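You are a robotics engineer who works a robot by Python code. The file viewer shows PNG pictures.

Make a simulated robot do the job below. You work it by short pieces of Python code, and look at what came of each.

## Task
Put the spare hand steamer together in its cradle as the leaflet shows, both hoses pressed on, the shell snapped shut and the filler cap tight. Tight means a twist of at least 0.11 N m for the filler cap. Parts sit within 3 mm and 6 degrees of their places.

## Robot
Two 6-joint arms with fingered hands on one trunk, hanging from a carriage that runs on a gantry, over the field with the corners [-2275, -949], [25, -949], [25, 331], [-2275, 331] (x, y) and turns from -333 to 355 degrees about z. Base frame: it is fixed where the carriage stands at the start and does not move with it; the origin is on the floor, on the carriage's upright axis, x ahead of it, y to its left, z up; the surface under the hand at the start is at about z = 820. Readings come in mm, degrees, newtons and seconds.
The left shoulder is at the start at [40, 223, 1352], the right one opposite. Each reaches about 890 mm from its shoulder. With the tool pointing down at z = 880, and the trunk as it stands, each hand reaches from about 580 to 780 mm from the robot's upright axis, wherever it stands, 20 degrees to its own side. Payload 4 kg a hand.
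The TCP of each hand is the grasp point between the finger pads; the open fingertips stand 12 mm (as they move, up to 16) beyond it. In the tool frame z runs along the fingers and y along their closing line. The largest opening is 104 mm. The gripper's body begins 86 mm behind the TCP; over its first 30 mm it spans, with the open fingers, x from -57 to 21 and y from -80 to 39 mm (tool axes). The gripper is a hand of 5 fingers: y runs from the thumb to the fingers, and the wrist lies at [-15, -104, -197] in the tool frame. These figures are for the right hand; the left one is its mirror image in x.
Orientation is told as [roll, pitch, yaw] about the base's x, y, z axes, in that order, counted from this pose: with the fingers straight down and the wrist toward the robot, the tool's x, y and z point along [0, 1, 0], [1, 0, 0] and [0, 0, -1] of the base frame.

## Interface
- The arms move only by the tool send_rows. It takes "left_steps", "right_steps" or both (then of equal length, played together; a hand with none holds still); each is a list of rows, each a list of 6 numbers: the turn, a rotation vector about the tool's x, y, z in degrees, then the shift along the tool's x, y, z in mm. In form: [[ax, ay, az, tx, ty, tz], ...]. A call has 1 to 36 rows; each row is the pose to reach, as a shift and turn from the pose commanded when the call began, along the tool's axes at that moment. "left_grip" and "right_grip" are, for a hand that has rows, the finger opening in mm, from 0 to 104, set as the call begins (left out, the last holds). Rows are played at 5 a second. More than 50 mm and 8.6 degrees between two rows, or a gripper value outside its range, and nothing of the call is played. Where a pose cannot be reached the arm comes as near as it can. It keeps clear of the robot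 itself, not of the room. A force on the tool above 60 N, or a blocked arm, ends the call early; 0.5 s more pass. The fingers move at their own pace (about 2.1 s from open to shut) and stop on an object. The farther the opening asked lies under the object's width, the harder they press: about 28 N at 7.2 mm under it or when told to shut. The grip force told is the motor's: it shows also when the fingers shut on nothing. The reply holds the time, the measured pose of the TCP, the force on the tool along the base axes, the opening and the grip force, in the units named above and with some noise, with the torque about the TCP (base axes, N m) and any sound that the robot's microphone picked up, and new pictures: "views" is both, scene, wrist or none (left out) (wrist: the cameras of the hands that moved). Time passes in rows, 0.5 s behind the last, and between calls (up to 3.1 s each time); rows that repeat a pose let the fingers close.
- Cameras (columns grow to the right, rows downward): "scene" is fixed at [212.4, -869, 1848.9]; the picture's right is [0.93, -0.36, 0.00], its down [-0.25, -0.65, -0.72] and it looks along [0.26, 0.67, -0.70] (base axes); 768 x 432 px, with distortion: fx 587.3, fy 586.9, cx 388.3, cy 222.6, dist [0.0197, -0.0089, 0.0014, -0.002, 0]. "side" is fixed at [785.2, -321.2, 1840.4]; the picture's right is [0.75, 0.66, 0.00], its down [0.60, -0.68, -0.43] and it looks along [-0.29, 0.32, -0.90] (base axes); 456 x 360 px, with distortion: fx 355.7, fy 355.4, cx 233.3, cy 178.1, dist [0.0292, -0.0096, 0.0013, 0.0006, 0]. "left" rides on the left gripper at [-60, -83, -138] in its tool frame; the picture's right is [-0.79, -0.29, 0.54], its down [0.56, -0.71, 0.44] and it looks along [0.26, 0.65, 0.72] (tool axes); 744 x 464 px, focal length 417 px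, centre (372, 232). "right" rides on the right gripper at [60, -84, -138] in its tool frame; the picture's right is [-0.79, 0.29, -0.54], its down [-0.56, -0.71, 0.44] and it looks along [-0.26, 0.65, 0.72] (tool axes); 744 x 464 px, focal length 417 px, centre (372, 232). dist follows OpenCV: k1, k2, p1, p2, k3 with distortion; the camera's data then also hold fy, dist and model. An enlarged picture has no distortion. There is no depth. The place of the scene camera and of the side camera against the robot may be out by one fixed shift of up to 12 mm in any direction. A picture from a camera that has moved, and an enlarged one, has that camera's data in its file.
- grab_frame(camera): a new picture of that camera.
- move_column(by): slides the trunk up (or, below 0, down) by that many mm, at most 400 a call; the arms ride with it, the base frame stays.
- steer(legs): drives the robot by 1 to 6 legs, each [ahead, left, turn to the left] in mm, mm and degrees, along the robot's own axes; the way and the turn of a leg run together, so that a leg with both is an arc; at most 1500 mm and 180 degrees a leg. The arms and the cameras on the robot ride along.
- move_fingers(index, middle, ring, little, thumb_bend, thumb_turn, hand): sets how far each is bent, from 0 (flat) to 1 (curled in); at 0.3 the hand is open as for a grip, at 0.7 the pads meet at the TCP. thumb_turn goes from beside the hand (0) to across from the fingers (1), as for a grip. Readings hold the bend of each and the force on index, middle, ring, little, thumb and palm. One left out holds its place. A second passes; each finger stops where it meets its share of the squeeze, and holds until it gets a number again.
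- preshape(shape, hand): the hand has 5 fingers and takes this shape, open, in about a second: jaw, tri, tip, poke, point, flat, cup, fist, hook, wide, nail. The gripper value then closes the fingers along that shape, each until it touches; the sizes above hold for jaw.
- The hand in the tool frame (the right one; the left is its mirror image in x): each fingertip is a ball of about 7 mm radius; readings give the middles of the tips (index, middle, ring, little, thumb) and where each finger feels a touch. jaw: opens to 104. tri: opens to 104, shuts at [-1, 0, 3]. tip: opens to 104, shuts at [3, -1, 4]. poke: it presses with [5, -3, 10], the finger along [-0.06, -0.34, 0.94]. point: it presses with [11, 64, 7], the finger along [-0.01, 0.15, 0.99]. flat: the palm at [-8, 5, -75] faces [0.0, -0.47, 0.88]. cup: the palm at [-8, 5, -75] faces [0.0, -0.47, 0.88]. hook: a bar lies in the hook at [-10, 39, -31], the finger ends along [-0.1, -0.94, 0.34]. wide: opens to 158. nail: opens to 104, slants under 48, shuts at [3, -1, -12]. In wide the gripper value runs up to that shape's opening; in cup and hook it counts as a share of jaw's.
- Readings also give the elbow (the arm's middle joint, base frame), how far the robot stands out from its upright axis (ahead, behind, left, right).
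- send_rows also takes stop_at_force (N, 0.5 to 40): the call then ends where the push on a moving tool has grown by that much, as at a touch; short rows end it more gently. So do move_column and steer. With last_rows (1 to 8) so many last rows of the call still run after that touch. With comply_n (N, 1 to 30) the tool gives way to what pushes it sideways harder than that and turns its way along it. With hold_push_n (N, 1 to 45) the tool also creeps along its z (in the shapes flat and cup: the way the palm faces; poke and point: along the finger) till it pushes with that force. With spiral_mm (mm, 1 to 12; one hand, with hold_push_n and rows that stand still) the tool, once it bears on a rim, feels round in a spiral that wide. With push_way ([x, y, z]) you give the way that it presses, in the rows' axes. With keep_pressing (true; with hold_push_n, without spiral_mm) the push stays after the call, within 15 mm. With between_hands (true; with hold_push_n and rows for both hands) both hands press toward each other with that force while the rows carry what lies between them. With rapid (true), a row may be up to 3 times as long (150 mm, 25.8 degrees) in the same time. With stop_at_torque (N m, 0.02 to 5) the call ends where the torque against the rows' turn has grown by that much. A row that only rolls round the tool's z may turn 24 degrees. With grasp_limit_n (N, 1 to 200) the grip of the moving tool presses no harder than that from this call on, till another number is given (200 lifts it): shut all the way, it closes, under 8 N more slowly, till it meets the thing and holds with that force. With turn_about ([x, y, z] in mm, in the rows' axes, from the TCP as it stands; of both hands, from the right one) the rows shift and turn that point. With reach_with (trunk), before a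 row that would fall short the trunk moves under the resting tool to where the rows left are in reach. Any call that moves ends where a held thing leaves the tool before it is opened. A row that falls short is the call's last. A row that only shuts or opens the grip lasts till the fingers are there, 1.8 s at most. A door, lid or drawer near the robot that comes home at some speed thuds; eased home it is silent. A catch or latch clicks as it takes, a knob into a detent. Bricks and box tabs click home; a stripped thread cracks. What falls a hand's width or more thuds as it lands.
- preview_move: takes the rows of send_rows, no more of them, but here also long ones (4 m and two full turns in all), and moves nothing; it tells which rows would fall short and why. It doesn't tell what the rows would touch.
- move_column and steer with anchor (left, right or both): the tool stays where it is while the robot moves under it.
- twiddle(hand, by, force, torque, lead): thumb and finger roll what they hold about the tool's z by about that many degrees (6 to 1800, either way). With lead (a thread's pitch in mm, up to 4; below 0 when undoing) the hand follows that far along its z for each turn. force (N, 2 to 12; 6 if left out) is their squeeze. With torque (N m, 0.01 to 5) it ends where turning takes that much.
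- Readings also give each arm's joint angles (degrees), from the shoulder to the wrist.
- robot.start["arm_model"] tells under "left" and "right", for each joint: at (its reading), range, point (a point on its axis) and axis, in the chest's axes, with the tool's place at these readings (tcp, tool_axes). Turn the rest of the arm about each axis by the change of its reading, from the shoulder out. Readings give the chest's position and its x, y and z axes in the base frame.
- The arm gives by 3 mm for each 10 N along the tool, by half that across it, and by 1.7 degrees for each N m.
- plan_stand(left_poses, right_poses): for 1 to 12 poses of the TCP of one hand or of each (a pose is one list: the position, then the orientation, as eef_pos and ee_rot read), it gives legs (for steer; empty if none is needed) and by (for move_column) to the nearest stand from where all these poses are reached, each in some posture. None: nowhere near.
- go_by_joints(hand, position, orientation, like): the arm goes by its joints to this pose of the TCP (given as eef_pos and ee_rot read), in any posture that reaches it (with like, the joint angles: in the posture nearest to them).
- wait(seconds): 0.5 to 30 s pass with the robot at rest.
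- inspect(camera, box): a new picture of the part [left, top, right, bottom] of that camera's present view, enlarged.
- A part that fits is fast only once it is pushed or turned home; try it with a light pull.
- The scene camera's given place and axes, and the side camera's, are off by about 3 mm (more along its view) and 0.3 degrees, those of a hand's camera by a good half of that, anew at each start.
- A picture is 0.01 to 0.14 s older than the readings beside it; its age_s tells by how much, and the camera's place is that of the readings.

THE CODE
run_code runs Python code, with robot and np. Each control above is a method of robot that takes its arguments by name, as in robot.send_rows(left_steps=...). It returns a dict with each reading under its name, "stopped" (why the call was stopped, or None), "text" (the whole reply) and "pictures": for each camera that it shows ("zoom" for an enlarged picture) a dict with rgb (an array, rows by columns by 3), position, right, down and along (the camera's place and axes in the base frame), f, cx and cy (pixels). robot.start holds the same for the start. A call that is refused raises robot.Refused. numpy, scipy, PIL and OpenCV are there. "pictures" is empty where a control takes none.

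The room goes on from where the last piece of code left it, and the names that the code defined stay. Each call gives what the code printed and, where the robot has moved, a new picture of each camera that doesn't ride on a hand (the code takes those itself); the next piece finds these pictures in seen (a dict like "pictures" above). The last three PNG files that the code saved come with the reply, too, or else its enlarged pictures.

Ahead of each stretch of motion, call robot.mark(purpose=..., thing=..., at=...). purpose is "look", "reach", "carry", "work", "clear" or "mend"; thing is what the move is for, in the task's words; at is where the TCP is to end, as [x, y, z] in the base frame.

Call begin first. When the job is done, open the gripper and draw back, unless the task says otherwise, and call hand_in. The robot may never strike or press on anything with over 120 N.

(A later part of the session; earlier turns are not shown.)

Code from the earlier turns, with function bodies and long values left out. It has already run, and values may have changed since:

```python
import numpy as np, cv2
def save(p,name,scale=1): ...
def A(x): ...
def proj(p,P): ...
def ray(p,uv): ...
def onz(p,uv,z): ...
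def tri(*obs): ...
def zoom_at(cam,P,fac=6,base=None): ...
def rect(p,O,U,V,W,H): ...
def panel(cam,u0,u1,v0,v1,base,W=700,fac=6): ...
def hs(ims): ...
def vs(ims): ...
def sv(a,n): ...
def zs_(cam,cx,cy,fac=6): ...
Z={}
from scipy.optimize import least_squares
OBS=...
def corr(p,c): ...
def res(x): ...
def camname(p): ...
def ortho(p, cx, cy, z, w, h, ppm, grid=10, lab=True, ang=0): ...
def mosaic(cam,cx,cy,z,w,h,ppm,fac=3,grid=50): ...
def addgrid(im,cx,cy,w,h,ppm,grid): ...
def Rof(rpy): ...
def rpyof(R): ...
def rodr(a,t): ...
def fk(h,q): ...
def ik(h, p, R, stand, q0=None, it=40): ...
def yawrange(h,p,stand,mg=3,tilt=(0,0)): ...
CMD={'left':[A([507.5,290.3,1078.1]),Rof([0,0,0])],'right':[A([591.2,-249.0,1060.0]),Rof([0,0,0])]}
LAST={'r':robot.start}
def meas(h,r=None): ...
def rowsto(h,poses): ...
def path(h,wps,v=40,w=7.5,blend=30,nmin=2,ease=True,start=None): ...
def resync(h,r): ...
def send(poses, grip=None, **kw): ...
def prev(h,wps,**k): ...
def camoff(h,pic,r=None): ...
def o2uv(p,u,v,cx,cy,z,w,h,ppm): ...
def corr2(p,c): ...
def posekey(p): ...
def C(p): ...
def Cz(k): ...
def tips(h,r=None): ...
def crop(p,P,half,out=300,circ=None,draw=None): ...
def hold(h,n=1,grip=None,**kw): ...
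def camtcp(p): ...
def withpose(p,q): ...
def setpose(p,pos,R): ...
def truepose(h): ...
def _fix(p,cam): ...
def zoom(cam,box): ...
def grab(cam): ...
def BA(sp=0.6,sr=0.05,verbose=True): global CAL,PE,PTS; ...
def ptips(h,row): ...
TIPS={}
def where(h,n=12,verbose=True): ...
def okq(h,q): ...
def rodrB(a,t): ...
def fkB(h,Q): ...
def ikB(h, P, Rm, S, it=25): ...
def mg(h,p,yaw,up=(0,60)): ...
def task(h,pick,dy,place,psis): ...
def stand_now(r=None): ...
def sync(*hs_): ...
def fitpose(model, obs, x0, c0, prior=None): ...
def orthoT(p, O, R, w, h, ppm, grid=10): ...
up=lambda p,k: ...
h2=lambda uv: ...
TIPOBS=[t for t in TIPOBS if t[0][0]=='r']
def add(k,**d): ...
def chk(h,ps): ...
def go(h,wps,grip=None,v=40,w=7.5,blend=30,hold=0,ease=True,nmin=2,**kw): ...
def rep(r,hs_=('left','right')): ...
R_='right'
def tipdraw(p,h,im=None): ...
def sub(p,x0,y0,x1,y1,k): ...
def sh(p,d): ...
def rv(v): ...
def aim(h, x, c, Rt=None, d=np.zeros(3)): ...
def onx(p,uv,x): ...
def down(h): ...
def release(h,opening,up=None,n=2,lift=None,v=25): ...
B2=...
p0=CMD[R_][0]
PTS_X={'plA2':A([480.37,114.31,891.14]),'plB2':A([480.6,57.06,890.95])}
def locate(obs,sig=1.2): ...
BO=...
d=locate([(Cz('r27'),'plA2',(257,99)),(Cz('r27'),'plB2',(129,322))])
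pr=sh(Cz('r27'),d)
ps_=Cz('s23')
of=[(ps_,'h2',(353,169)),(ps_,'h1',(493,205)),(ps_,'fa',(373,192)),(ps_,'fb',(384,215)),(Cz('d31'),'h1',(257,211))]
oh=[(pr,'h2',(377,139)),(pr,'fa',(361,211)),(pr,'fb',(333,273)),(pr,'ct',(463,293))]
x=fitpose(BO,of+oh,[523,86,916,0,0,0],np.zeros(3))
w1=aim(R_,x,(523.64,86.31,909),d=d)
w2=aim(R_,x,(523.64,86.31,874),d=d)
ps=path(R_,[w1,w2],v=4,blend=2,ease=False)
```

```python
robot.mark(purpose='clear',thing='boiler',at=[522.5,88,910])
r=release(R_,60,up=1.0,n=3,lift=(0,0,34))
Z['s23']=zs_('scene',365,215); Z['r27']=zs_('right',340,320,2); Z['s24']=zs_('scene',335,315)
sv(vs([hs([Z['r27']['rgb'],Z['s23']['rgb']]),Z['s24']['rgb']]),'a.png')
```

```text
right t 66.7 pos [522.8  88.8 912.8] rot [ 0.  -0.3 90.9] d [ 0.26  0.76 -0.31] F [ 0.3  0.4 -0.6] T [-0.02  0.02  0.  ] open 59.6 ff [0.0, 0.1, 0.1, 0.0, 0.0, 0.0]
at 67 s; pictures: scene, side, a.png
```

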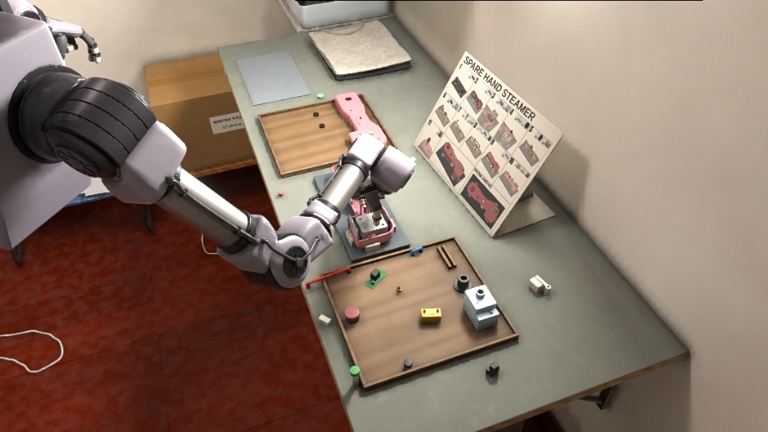

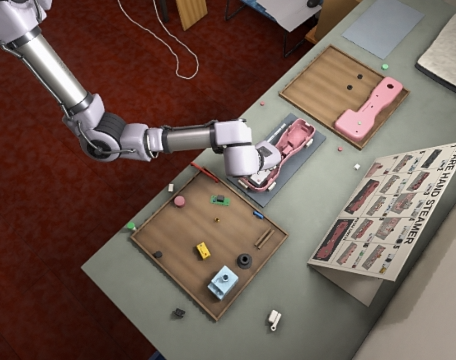

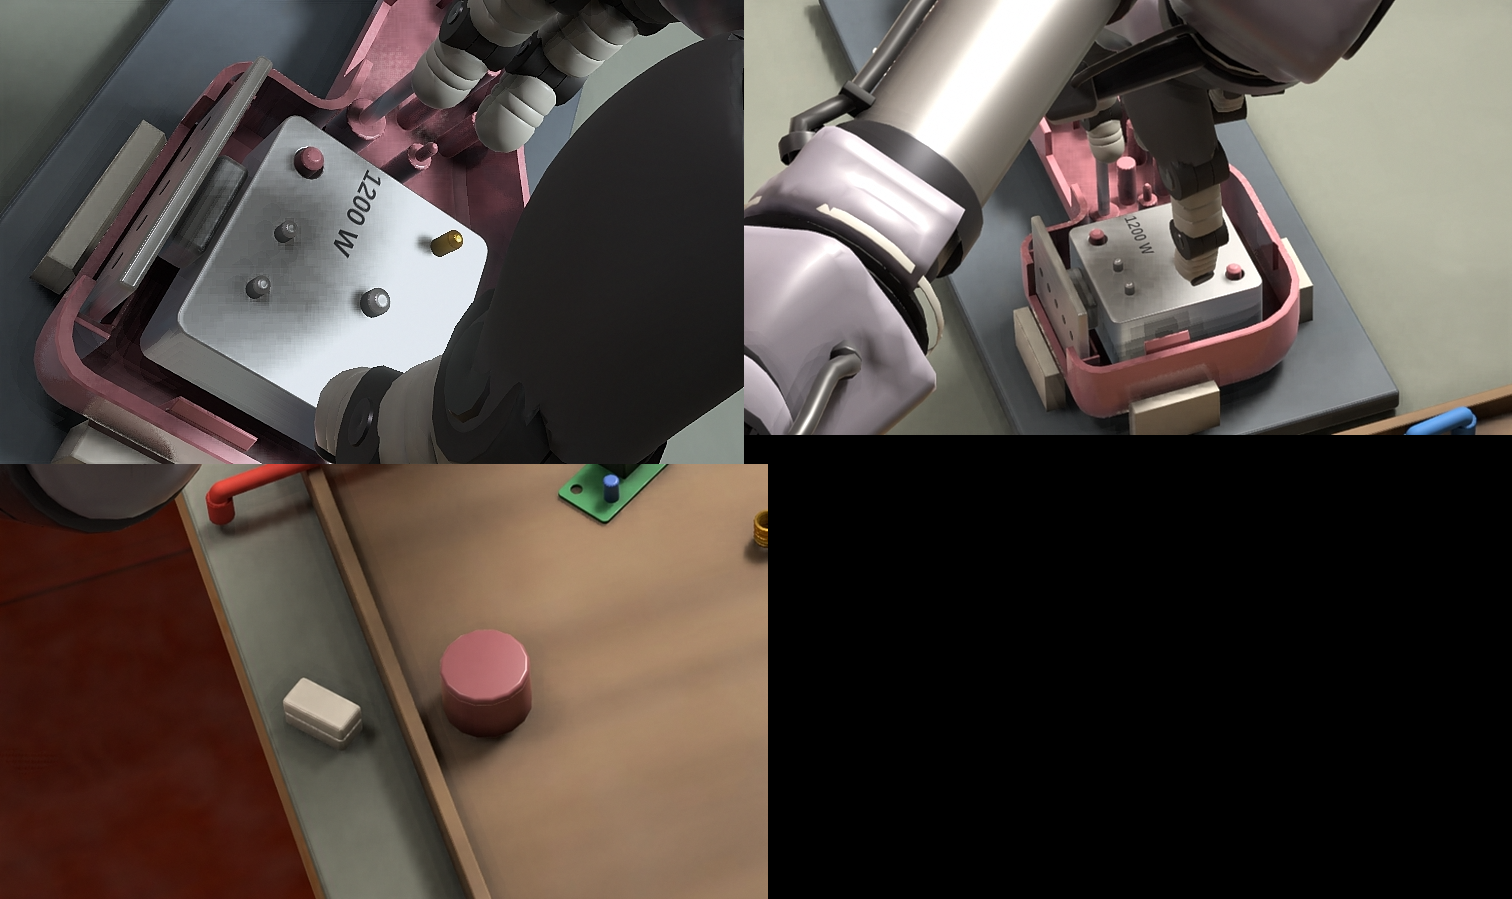

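```python
d=locate([(Cz('r27'),'plA2',(266,60)),(Cz('r27'),'plB2',(128,290)),(Cz('r27'),'c_pin2',(429,149)),(Cz('r27'),'c_bpn',(313,158))])
pr=sh(Cz('r27'),d); ps_=Cz('s23')
xb=fitpose(BO,[(pr,'fa',(287,230)),(pr,'fb',(261,286)),(pr,'ct',(379,300)),(pr,'nip',(455,238)),(ps_,'fa',(374,262)),(ps_,'fb',(386,285))],[523.6,86.3,876,0,0,0],np.zeros(3),prior=[3,3,3,0.1,0.1,1])
print(onz(ps_,(354,233),882.45),onz(ps_,(490,268),882.9))
for n in BO: PTS_X['b_'+n]=xb[:3]+rv(xb[3:])@A(BO[n]); print(n,PTS_X['b_'+n])
a=ortho(Cz('s24'),347.5,-112.3,831.5,50,50,10); b=ortho(pr,515,90,876,80,70,7); sv(hs([a,b]),'a.png')
```

```text
hand off [ 1.35  1.88 -0.81] res [-0.2, 0.9, 0.1, -0.6, 0.7, -0.4, -0.6, 0.1]
fit [524.82  88.88 875.85   0.01  -0.02   0.33] res [0.0, 0.1, -0.2, -0.2, -0.3, -0.1, -0.3, 0.0, 0.3, -0.3, 0.2, -0.3, 0.1, 0.3, -0.0, 0.0, -0.1, 0.1]
[501.79 103.97 882.45] [545.15  65.38 882.9 ]
h2 [502.71 107.9  875.84]
h1 [546.93  69.85 875.85]
fa [505.07  88.56 879.54]
fb [505.1   74.66 879.54]
ct [531.38  86.01 879.45]
nip [542.41 108.08 883.85]
at 67 s; pictures: a.png
```

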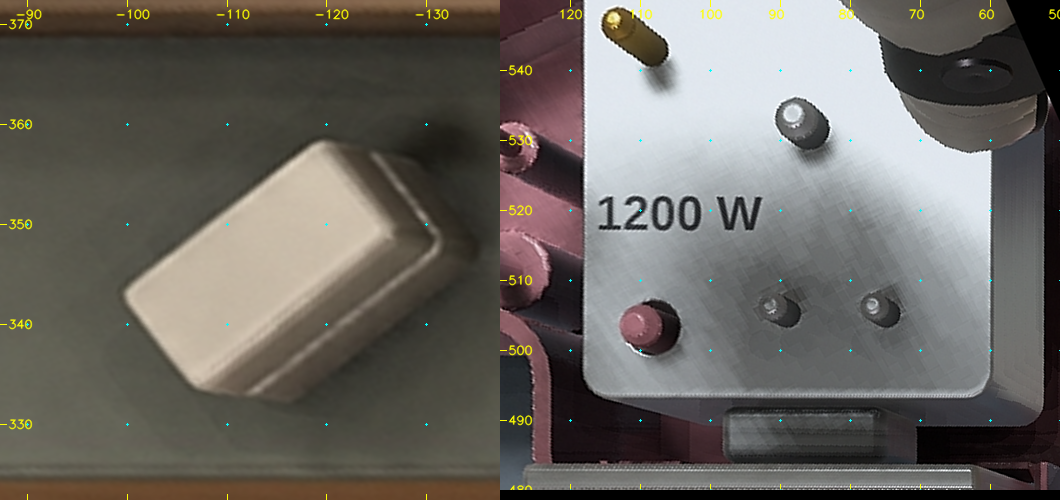

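```python
robot.mark(purpose='reach',thing='fuse',at=[346.7,-112.9,832])
r=robot.preshape(shape='tip',hand=R_); LAST['r']=r
r=go(R_,[((515,80,930),None),((349,-111,900),(0,0,122)),((349,-111,858),None)],grip=34); sync(R_)
Z['r28']=zs_('right',350,330,3); Z['s24']=zs_('scene',335,315)
sv(hs([tipdraw(Cz('r28'),R_),Z['s24']['rgb']]),'a.png'); print(TIPS[R_])
```

```text
right t 70.1 pos [ 348.4 -112.1  856.6] rot [  0.4   0.  122. ] d [-0.6 -1.1 -1.4] F [-0.4  0.6  0.3] T [-0.02  0.03  0.  ] open 34.2 ff [0.1, 0.0, 0.0, 0.0, 0.1, 0.0]
where right [ 349.2  -111.27  858.23] [  0.03   0.02 122.09] was [ 349. -111.  858.] read [ 348.4 -112.1  856.6] rms 0.29 tips [[7.9, 23.1, 4.1], [-10.1, -4.2, -47.0], [0.2, -24.9, 3.0]]
[[  7.87  23.07   4.07]
 [-10.09  -4.17 -47.03]
 [-26.01  -7.03 -54.95]
 [-42.09  -9.   -61.92]
 [  0.16 -24.94   3.01]]
at 70 s; pictures: scene, side, a.png
```

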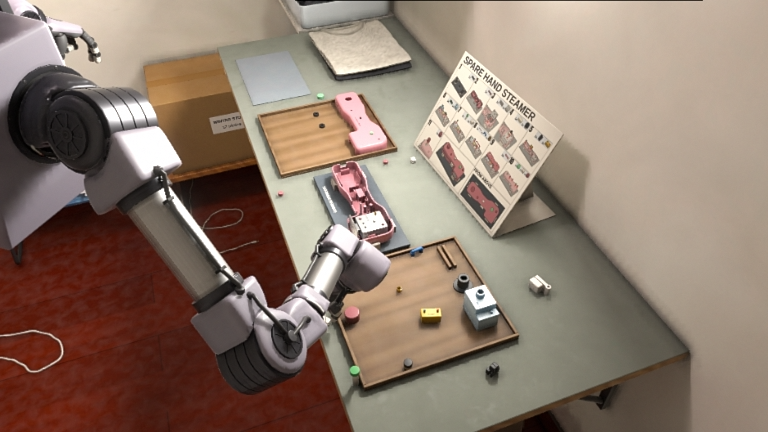

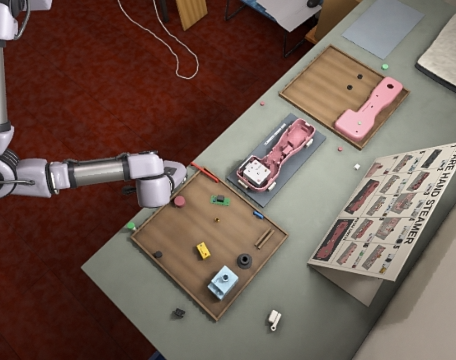

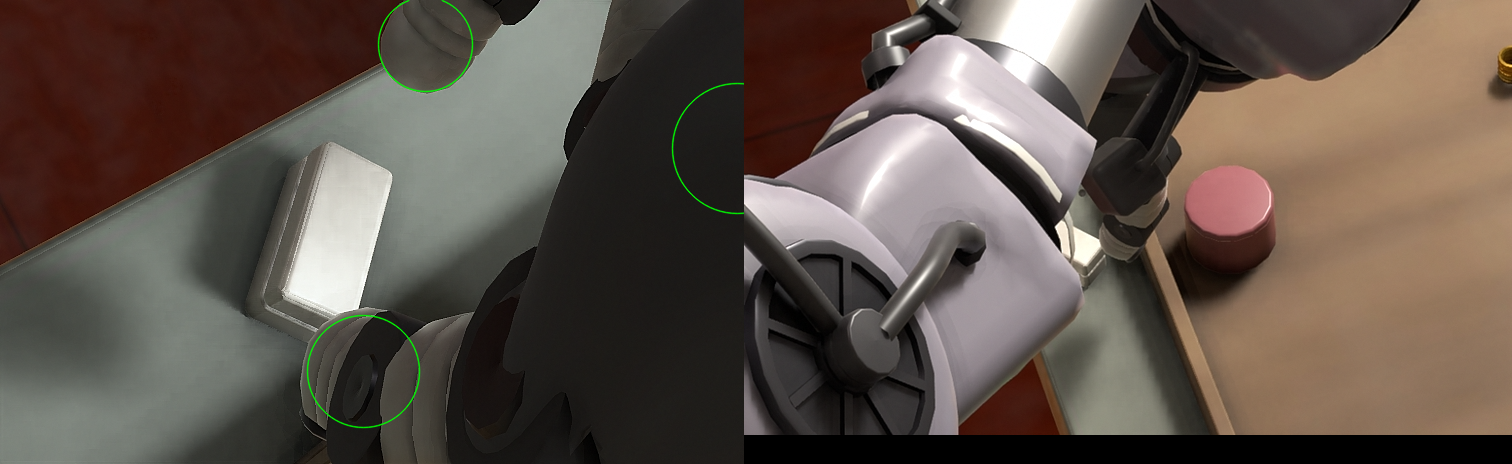

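```python
Z['d32']=zs_('side',262,168)
a=ortho(Cz('r28'),347.5,-112.3,831.0,50,50,10); b=ortho(Cz('d32'),520,92,876,110,100,6); sv(hs([a,b]),'a.png')
```

```text
at 70 s; pictures: a.png
```

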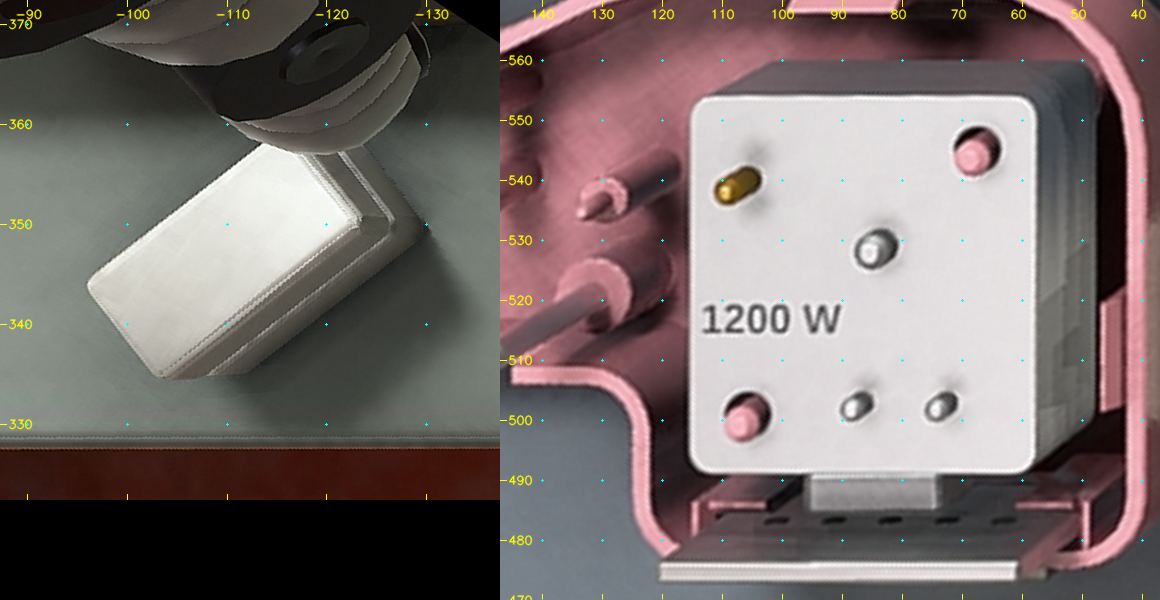

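```python
r=go(R_,[((350.9,-105.7,845),(0,0,117.8)),((350.9,-105.7,833.3),None)],v=12,blend=5)
assert np.linalg.norm(r['right_contact_force'])<5
Z['r29']=zs_('right',365,310,4)
r=hold(R_,2,grip=0,grasp_limit_n=12); sync(R_)
Z['r30']=zs_('right',365,310,4)
sv(hs([Z['r29']['rgb'],Z['r30']['rgb']]),'a.png')
```

```text
right t 71.7 pos [ 349.7 -104.9  831.8] rot [  0.   -0.2 117.8] d [-1.2  0.8 -1.5] F [-1.1  0.4 -0.2] T [-0.03  0.   -0.04] open 34.1 ff [0.0, 0.0, 0.1, 0.1, 1.3, 0.1]
   >  {'right_touch': [None, None, None, None, [-5.6, -31.0, -4.2]]}
right t 73.4 pos [ 350.4 -105.4  833.5] rot [  0.   -0.1 118. ] d [-0.5  0.3  0.2] F [ 1.2  0.1 -0.6] T [0.01 0.01 0.02] open 22.3 ff [10.6, 0.0, 0.0, 0.0, 10.6, 0.0]
   >  {'right_mean force': [-0.46, -0.08, 0.07], 'right_touch': [[5.8, 13.3, 3.3], None, None, None, [-0.1, -12.0, 2.0]]}
where right [ 350.82 -105.56  833.46] [ -0.    -0.06 117.8 ] was [ 350.9 -105.7  833.3] read [ 350.4 -105.4  833.5] rms 0.26 tips [[7.2, 17.0, 4.2], [-9.9, -4.1, -54.7], [-0.9, -17.1, 2.2]]
at 73 s; pictures: scene, side, a.png
```

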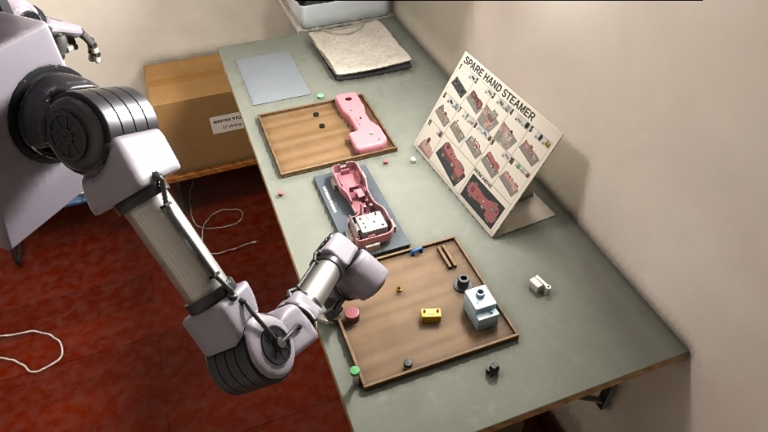

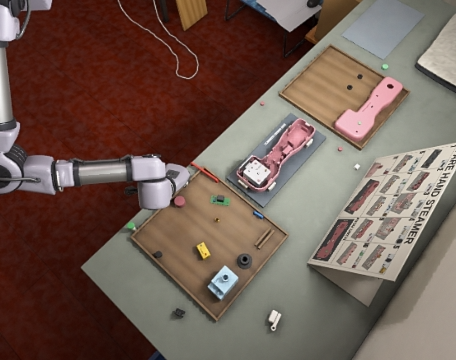

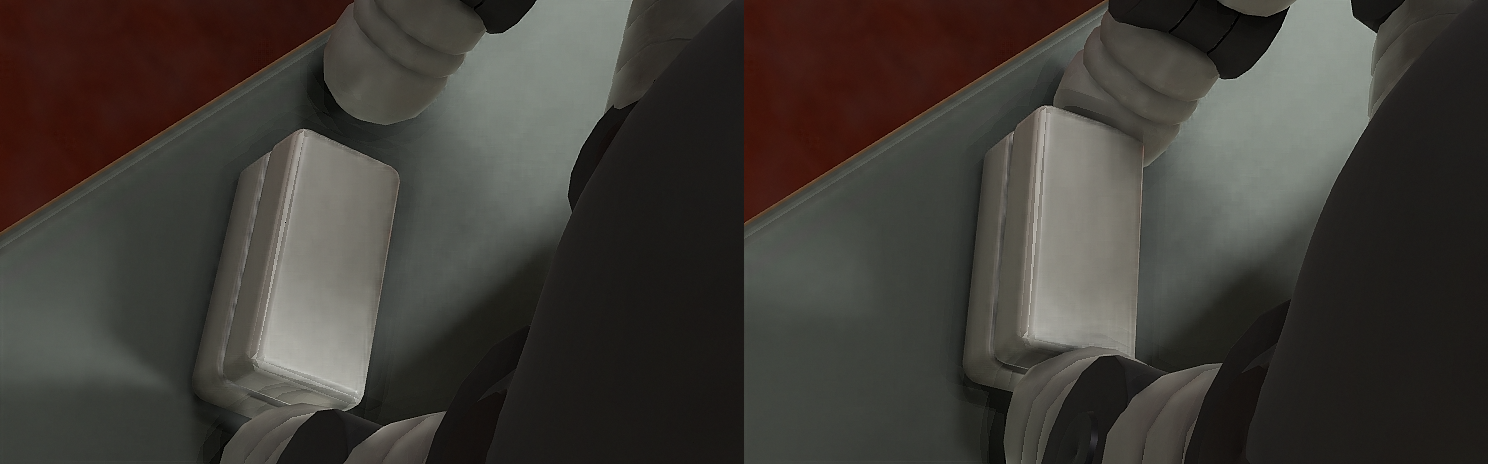

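```python
a=ortho(Cz('r29'),346,-110,832.3,40,40,15,2,lab=False); addgrid(a,346,-110,40,40,15,4); b=ortho(Cz('r30'),346,-110,832.3,40,40,15,2,lab=False); addgrid(b,346,-110,40,40,15,4); sv(hs([a,b]),'a.png')
```

```text
at 73 s; pictures: a.png
```

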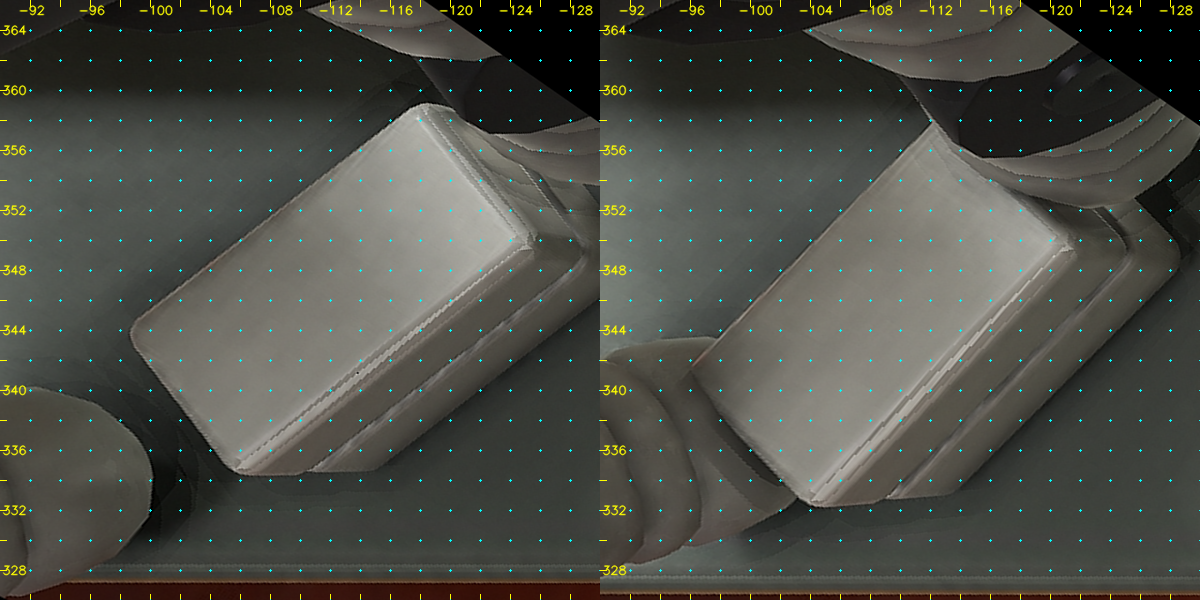

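```python
Z['s25']=sub(zs_('scene',372,222),280,140,500,320,3.2); Z['d33']=sub(zs_('side',255,172),130,110,310,270,3.6)
sv(hs([Z['s25']['rgb'],Z['d33']['rgb']]),'a.png')
```

```text
at 73 s; pictures: a.png
```

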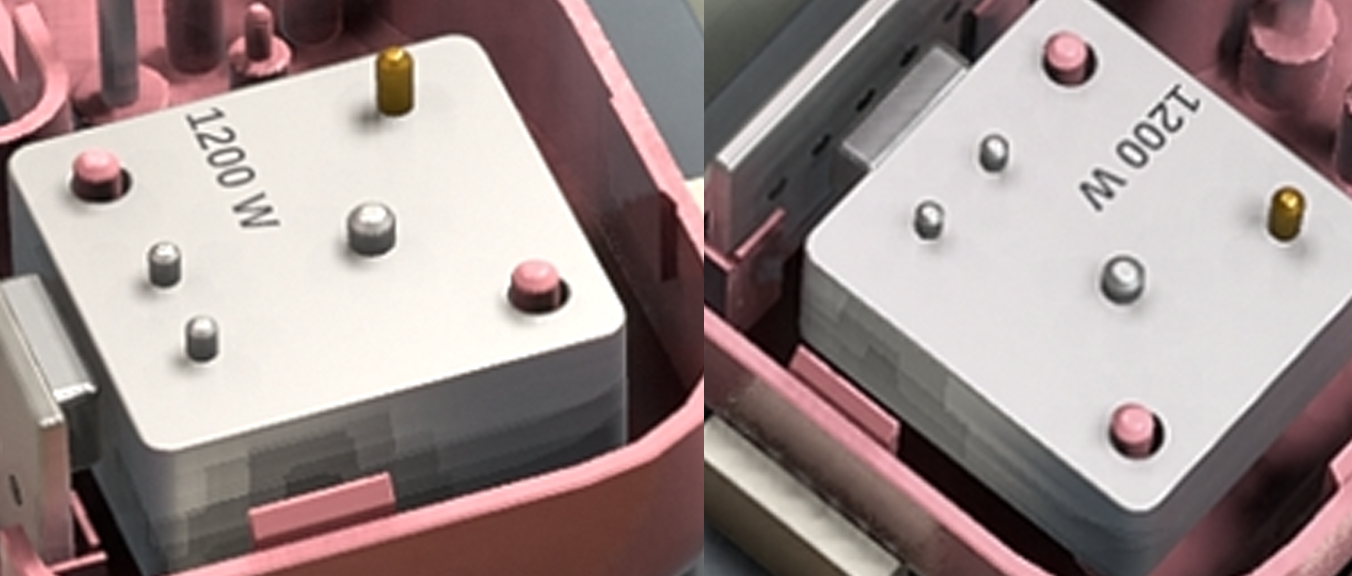

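```python
for n,(a,b) in dict(h2=((101,181),(366,64)),h1=((539,291),(433,434)),fa=((164,250),(290,146)),fb=((202,325),(225,212)),ct=((371,215),(421,271)),nip=((395,52),(584,196)),bpn=((97,161),(363,46)),bpf=((535,271),(429,418)),pin2=((259,9),None)).items():
    if b is None: print(n,onz(Cz('s25'),a,869.6),PTS['c_pin2']); continue
    X,e=tri((Cz('s25'),a),(Cz('d33'),b)); print(n,X,e); PTS_X['b_'+n]=X
```

```text
h2 [501.85 104.39 878.89] [0.2, 0.2]
h1 [545.8   66.3  879.11] [0.1, 0.1]
fa [503.66  85.32 883.6 ] [0.1, 0.1]
fb [503.64  71.37 883.54] [0.0, 0.0]
ct [529.69  82.66 883.06] [0.0, 0.0]
nip [540.63 104.2  888.28] [0.1, 0.1]
bpn [501.15 104.21 883.  ] [0.1, 0.1]
bpf [545.02  65.95 883.29] [0.1, 0.1]
pin2 [533.68 136.84 869.6 ] [533.77 137.65 869.62]
at 73 s; pictures: none, as the robot has not moved
```

```python
for n,(a,b) in B2.items():
    if n!='fb': OBS['bt_'+n]=[('r24',a),('s22b',b)]
for n in list(OBS):
    if n.startswith('bt_'): del OBS[n]   # the scene picture of that moment was overwritten
for n,(a,b,c) in dict(fa=((164,250),(290,146),(287,230)),fb=((202,325),(225,212),(261,286)),ct=((371,215),(421,271),(379,300)),nip=((395,52),(584,196),(455,238)),bpn=((97,161),(363,46),(313,158))).items():
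    OBS['b_'+n]=[('s25',a),('d33',b),('r27',c)]
OBS['b_h1']=[('s25',(539,291)),('d33',(433,434))]; OBS['b_h2']=[('s25',(101,181)),('d33',(366,64))]; OBS['b_bpf']=[('s25',(535,271)),('d33',(429,418))]
add('r17',plA=(201,111)); add('r18',plA=(273,182)); add('r24',plug1=(408,143))
OBS['tipI']=[('s9',(513,251)),('d14',(283,253))]; OBS['tipT']=[('s9',(307,281)),('d14',(151,153))]
PRI={'tipI':(2,921.5,0.8),'tipT':(2,922.1,0.8)}
TIPOBS+=[('r28',(425,45),(7.9,23.1,4.1)),('r17',(381,57),(7,22,4)),('r17',(447,103),(-10.1,22.1,4.1))]
PTS_X={}
BA(sp=0.9)
for n in PTS:
    if n.startswith(('c_','p1a','pl','neck','tnip','pr','pb','b_','pcb','trig','spring','therm','fuse','cap','filt','tip','c1')): print(n,PTS[n])
```

```text
scene [-3.38 -2.61  0.55  0.18  0.24  0.08]
side [-2.58  3.64 -4.66 -0.03 -0.18 -0.04]
left [-0.63  0.18 -1.93  0.03  0.07 -0.03]
right [-3.06  0.42  0.2  -0.02 -0.06 -0.04]
left [ 316.5  320.  1198. ] [ 0.73  0.58 -0.13  0.01 -0.01  0.03]
left [ 366.2  494.8 1063.1] [-0.46 -0.12  0.92 -0.01  0.04 -0.04]
left [366.5 494.8 983.1] [-0.47 -0.24 -0.22 -0.   -0.01  0.  ]
left [ 423.8  230.1 1216.2] [-0.07 -0.15 -0.06 -0.   -0.01  0.01]
right [ 393.   187.6 1268.7] [-0.11  0.03  0.17 -0.01 -0.01  0.05]
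right [ 395.5  155.5 1013. ] [ 0.78  0.08 -0.09 -0.   -0.01 -0.01]
right [ 398.  -214.  1198.9] [ 0.13  0.42 -0.64  0.03  0.01 -0.03]
right [ 464.     2.9 1050.7] [ 0.1   0.26  0.47  0.   -0.   -0.  ]
right [ 507.7 -188.7 1198.8] [ 0.2  -0.02  0.27 -0.01 -0.01 -0.01]
right [ 580.1   15.5 1028. ] [-1.11 -0.81 -0.37 -0.01  0.01 -0.01]
right [581.8  16.4 997. ] [ 0.24 -0.07  0.17 -0.   -0.    0.  ]
rms mm 0.3507168585223454 [(('hubP', 'd14'), 1.4), (('hubD', 'd14'), 1.0), (('sh_bsp', 'l11'), 0.9), (('c_ped4', 'r13'), 0.9), (('hubD', 's9'), 2.2)]
p1a [556.71 315.18 838.88]
c1 [598.91 355.21 831.18]
plug2 [657.51 349.15 831.01]
neck [ 660.96 -208.02  892.83]
tnip [ 670.07 -246.92  870.05]
pr [ 572.4 -193.   854.5]
pb [ 545.62 -184.01  855.1 ]
plug1 [352.46 323.53 830.02]
trig [ 830.99 -214.35  843.08]
pcb1 [509.3  -33.99 827.48]
pcb2 [464.43 -48.25 826.98]
c_steel [516.03 141.63 893.53]
c_postA [548.26 161.69 862.87]
c_postB [532.22 161.74 862.82]
c_pin1 [544.27 183.8  870.49]
c_pin2 [533.35 137.79 870.23]
c_bsp [545.17 105.49 852.54]
c_ped1 [547.55 204.14 856.22]
c_ped2 [547.43 235.25 856.97]
c_ped3 [530.98 235.58 856.77]
c_ped4 [531.53 204.31 856.38]
spring [523.89 -95.09 835.41]
therm [ 469.85 -279.34  836.74]
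plA [663.31 -15.01 866.72]
plB [663.39 -73.36 866.96]
plH [661.41 -62.97 845.72]
fuse [ 346.91 -112.3   832.22]
cap [ 402.62 -128.35  844.44]
pcbblk [487.05 -39.39 845.  ]
c_bpn [501.24 105.61 883.08]
c_bpf [545.28  67.28 883.47]
filt [ 360.88 -275.96  867.72]
b_fa [503.15  85.44 884.06]
b_fb [503.27  71.45 884.22]
b_ct [529.3   82.84 883.69]
b_nip [540.12 104.54 888.56]
b_bpn [500.78 104.28 883.74]
b_h1 [545.39  66.47 879.65]
b_h2 [501.41 104.53 879.49]
b_bpf [544.61  66.13 883.83]
tipI [498.52 543.74 921.35]
tipT [401.64 553.85 921.94]
at 73 s; pictures: none, as the robot has not moved
```

```python
robot.mark(purpose='carry',thing='fuse',at=[509.4,77,893])
p0=CMD[R_][0]
r=go(R_,[(p0+A([0,0,60]),None),((505,60,935),(0,0,73.3)),((509.4,77,925),None),((509.4,77,903),None)],blend=[30,20,10]); sync(R_)
Z['r31']=zs_('right',365,310,3); Z['s26']=sub(zs_('scene',372,222),230,110,450,290,3.2); Z['d34']=sub(zs_('side',255,172),110,90,290,250,3.6)
sv(vs([Z['r31']['rgb'],hs([Z['s26']['rgb'],Z['d34']['rgb']])]),'a.png')
```

```text
right t 76.1 pos [509.7  75.2 903.4] rot [ 0.   0.  73.3] d [ 0.3 -1.8  0.4] F [-0.2  1.  -0.6] T [0.   0.02 0.01] open 21.7 ff [10.4, 0.0, 0.0, 0.0, 10.3, 0.0]
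   >  {'right_touch': [[5.6, 11.0, 4.2], None, None, None, [0.5, -12.9, 3.1]]}
where right [509.47  76.75 902.54] [-0.02  0.04 73.24] was [509.4  77.  903. ] read [509.7  75.2 903.4] rms 0.27 tips [[6.9, 17.3, 4.0], [-10.0, -3.0, -59.1], [-1.1, -17.9, 1.8]]
at 76 s; pictures: scene, side, a.png
```

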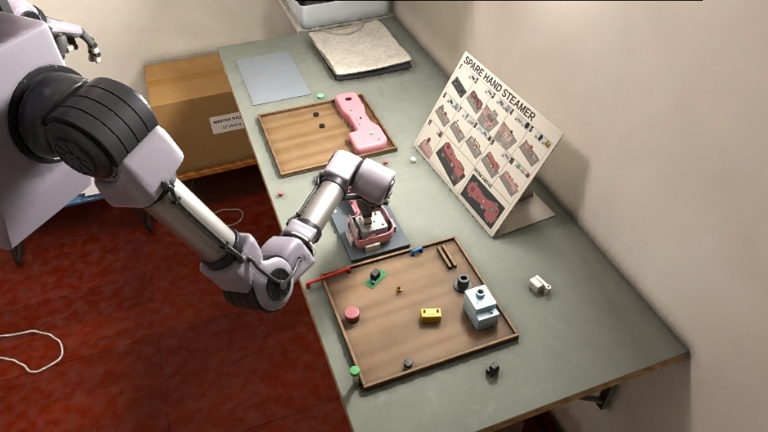

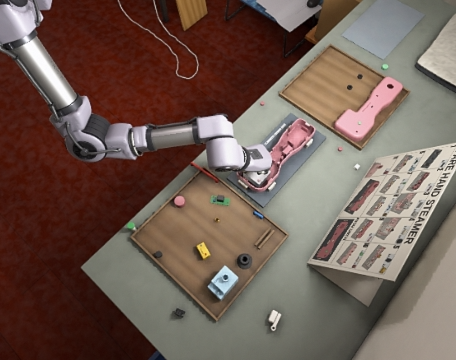

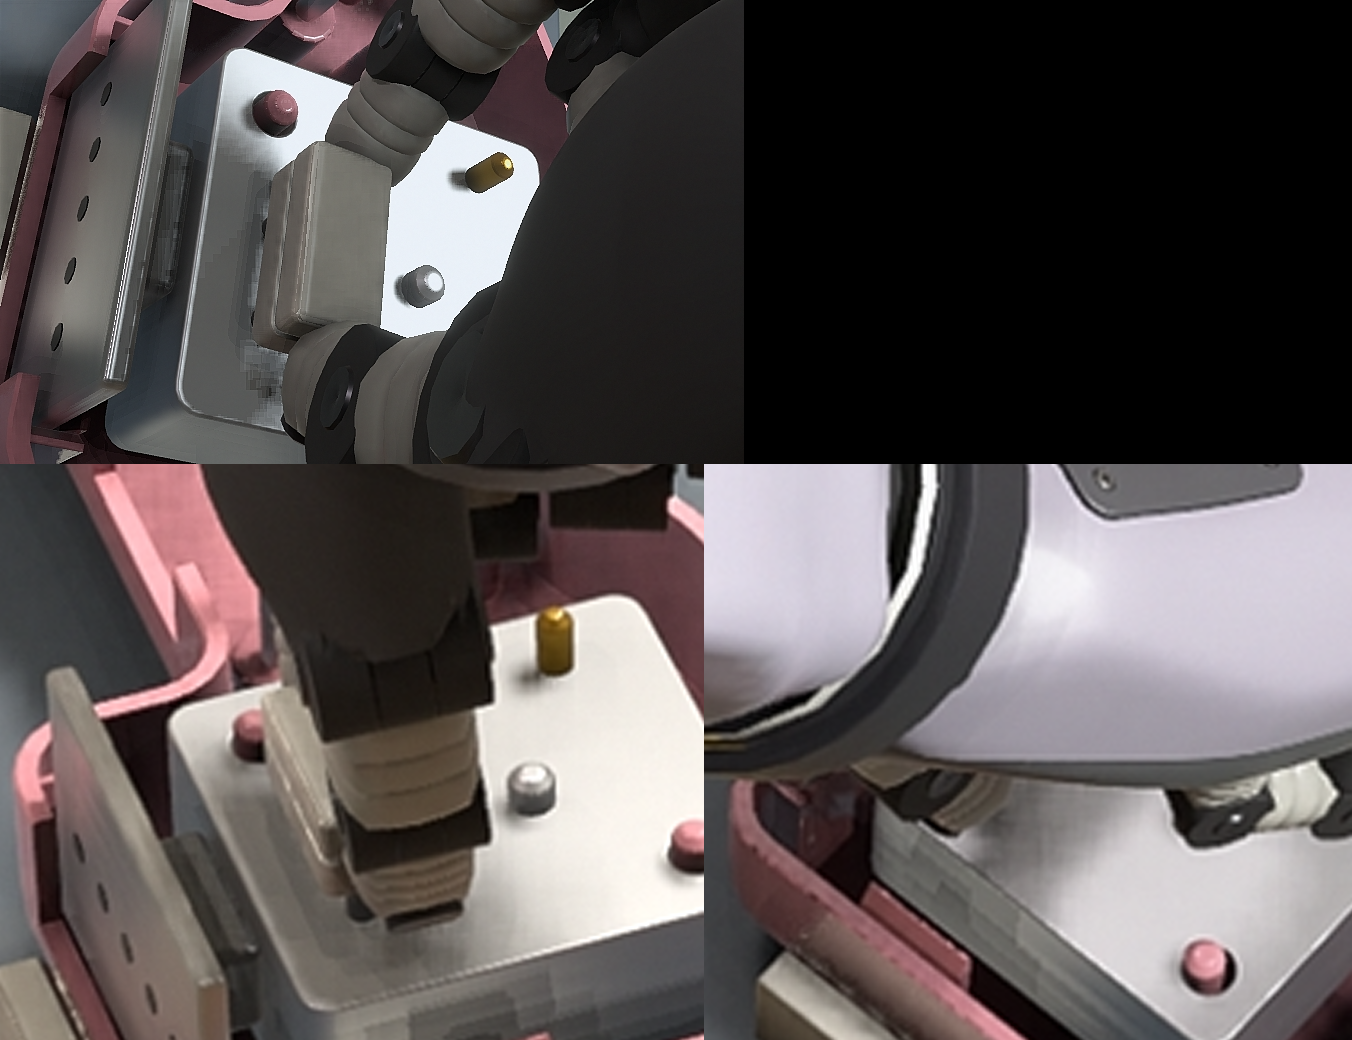

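```python
def boxpts(sx,sy,sz):
    return {('p' if i>0 else 'm')+('p' if j>0 else 'm')+('t' if k==0 else 'b'):(i*sx/2,j*sy/2,-k*sz) for i in(1,-1) for j in(1,-1) for k in(0,1)}
def drawbox(p,x,dims,im=None,col=(0,255,0)):
    im=np.asarray(p['rgb']).astype('uint8').copy() if im is None else im
    B=boxpts(*dims); W={k:proj(p,A(x[:3])+rv(x[3:])@A(v))[0] for k,v in B.items()}
    for a in W:
        for b in W:
            if a<b and sum(u!=v for u,v in zip(a,b))==1: cv2.line(im,tuple((W[a]*16).astype(int)),tuple((W[b]*16).astype(int)),col,1,cv2.LINE_AA,4)
    return im
d=locate([(Cz('r31'),'b_ct',(432,282)),(Cz('r31'),'b_nip',(507,163)),(Cz('r31'),'b_bpn',(281,107))])
pr=sh(Cz('r31'),d); FU=boxpts(12,25.4,12.5)
x=fitpose(FU,[(pr,'mpt',(316,141)),(pr,'ppt',(394,167)),(pr,'mmt',(296,319)),(pr,'mpb',(272,175)),(pr,'mmb',(253,344)),(Cz('s26'),'mpt',(262,233)),(Cz('s26'),'mmb',(326,433))],[503.2,78.4,901.3,0,0,0],np.zeros(3),prior=[9,9,1.5,3,3,5])
sv(hs([drawbox(pr,x,(12,25.4,12.5)),drawbox(Cz('s26'),x,(12,25.4,12.5))]),'a.png')
```

```text
hand off [ 0.74  0.14 -0.06] res [-0.2, 0.1, -0.1, 0.1, 0.3, -0.2]
fit [502.99  77.22 902.68  -2.64  -0.76  -2.31] res [0.0, -0.1, -0.5, -0.0, 0.1, -0.2, 0.2, -0.0, -0.3, 0.3, 0.1, -0.6, 0.3, 0.3, -0.0, -0.0, 0.3, -0.3, -0.1, -0.1]
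at 76 s; pictures: a.png
```

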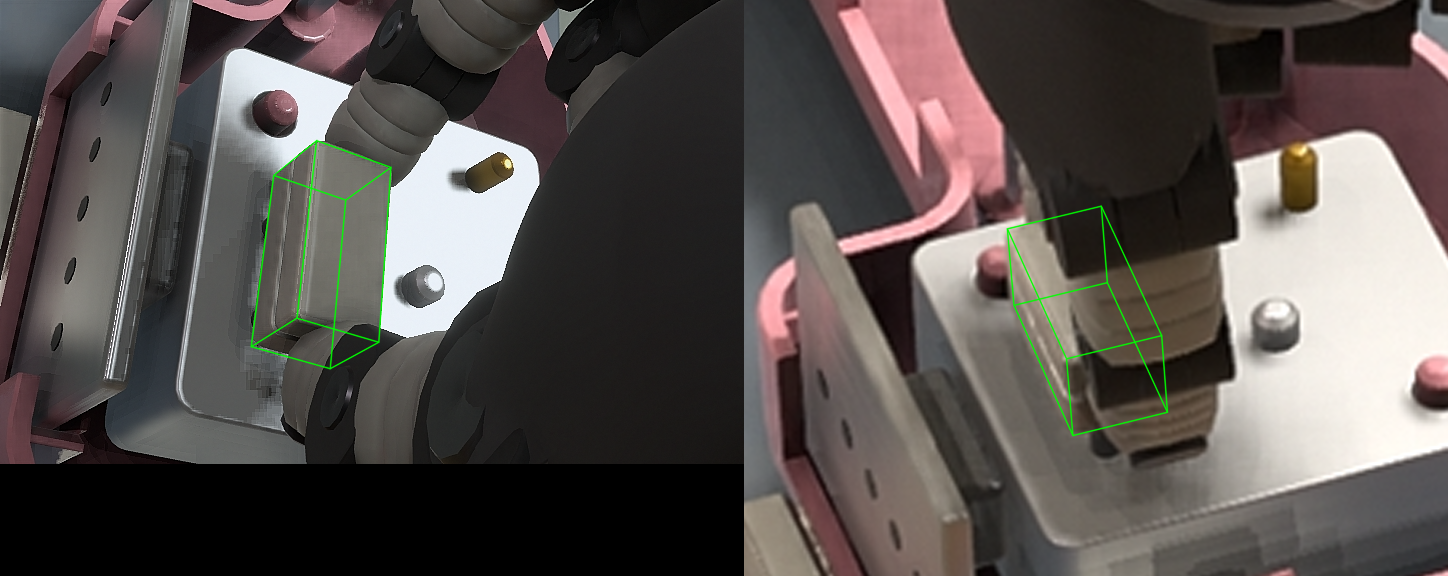

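```python
w1=aim(R_,x,(503.2,78.45,900),d=d); w2=aim(R_,x,(503.2,78.45,889),d=d)
ps=path(R_,[w1,w2],v=2,w=2,blend=1,ease=False); chk(R_,ps)
r=send({R_:ps},stop_at_force=4); sync(R_); print('fuse top z ~',CMD[R_][0][2]-w2[0][2]+889)
Z['r31']=zs_('right',365,310,3); Z['s26']=sub(zs_('scene',372,222),230,110,450,290,3.2)
sv(hs([Z['r31']['rgb'],Z['s26']['rgb']]),'a.png')
```

```text
right t 78.4 pos [511.6  78.1 892.7] rot [ 1.6 -2.4 75.6] d [ 0.02 -0.07  0.24] F [ 0.1 -0.4  0.8] T [0.   0.02 0.04] open 21.6 ff [10.4, 0.0, 0.1, 0.0, 11.4, 0.0]
   > stopped in row 8 (right hand): the force on the tool changed by as much as was asked; the commanded pose now lies on the row's line, as far along as the tool got {'right_touch': [[6.0, 12.0, 3.5], None, None, None, [1.0, -14.6, 3.1]]}
where right [509.65  78.3  891.76] [ 1.48 -2.24 75.59] was [511.58  78.17 892.46] read [511.6  78.1 892.7] rms 0.27 tips [[7.0, 17.0, 4.0], [-10.1, -3.0, -58.9], [0.0, -17.9, 1.9]]
fuse top z ~ 892.0084829264109
at 78 s; pictures: scene, side, a.png
```

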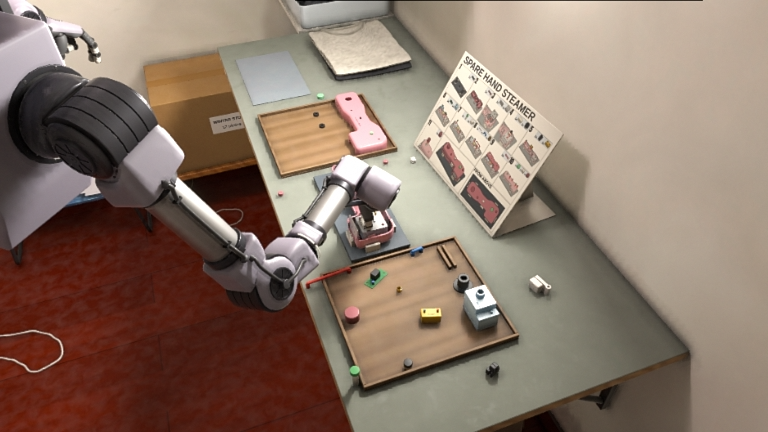

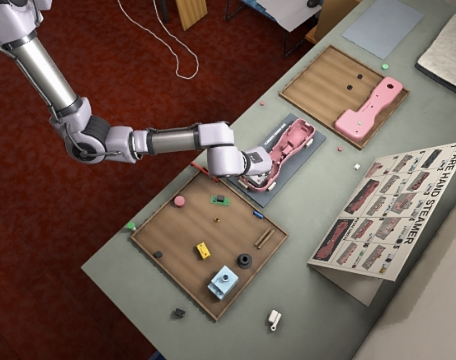

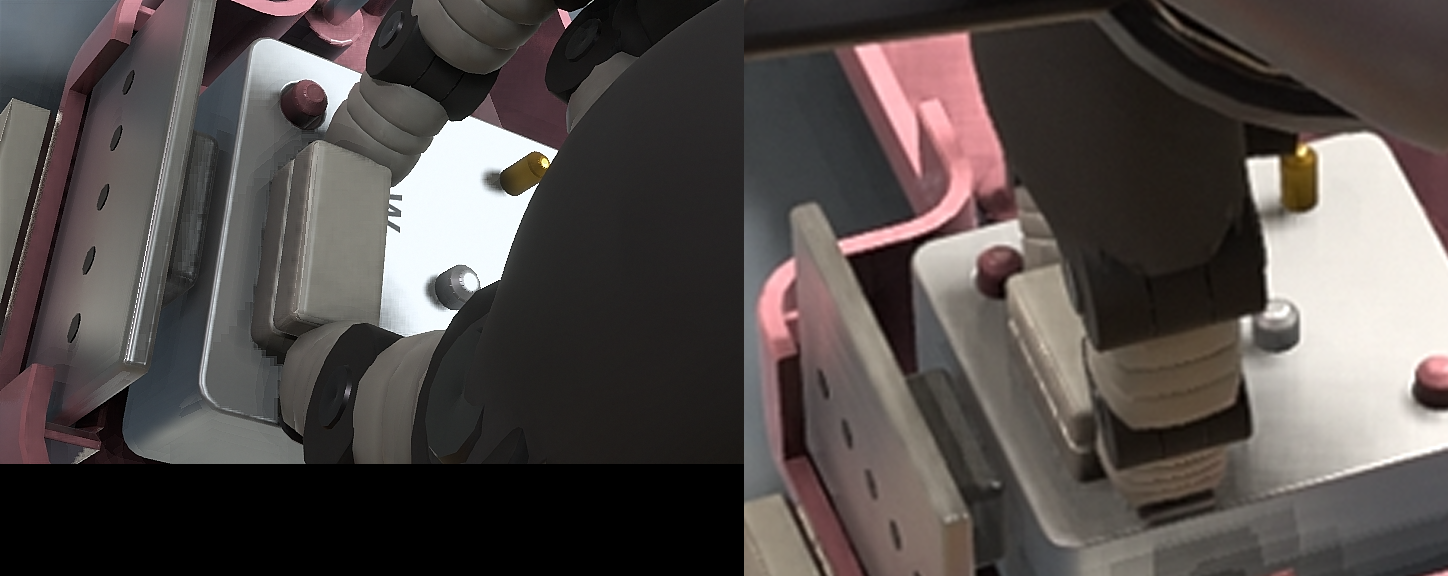

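```python
robot.mark(purpose='work',thing='fuse',at=[509.6,78.3,891])
r=hold(R_,4,hold_push_n=8,push_way=down(R_)); sync(R_)
Z['r31']=zs_('right',365,310,3)
robot.mark(purpose='clear',thing='fuse',at=[509.6,78.3,920])
r=release(R_,31,n=3,lift=(0,0,30))
Z['r32']=zs_('right',355,335,3); Z['s26']=sub(zs_('scene',372,222),230,110,450,290,3.2)
sv(vs([hs([Z['r31']['rgb'],Z['r32']['rgb']]),Z['s26']['rgb']]),'a.png')
```

```text
right t 79.5 pos [511.7  77.9 892.4] rot [ 1.4 -2.2 75.6] d [-0.   -0.08  1.74] F [-0.1 -0.3  5.8] T [-0.1   0.06  0.02] open 21.6 ff [10.8, 0.1, 0.0, 0.0, 17.2, 0.1]
   >  {'right_mean force': [-0.54, -0.8, 7.41], 'right_touch': [[5.8, 13.0, 4.3], None, None, None, [1.5, -15.9, 6.0]]}
where right [509.85  78.1  888.82] [ 1.42 -2.29 75.58] was [511.7   77.98 890.66] read [511.7  77.9 892.4] rms 0.28 tips [[6.9, 17.1, 4.0], [-9.9, -3.0, -59.3], [0.0, -18.0, 1.9]]
right t 81.3 pos [509.9  78.3 921.1] rot [ 1.5 -2.3 75.6] d [ 0.05  0.2  -0.16] F [ 0.5  0.2 -1.1] T [-0.01  0.03  0.02] open 30.4 ff [0.1, 0.0, 0.0, 0.1, 0.1, 0.0]
at 81 s; pictures: scene, side, a.png
```

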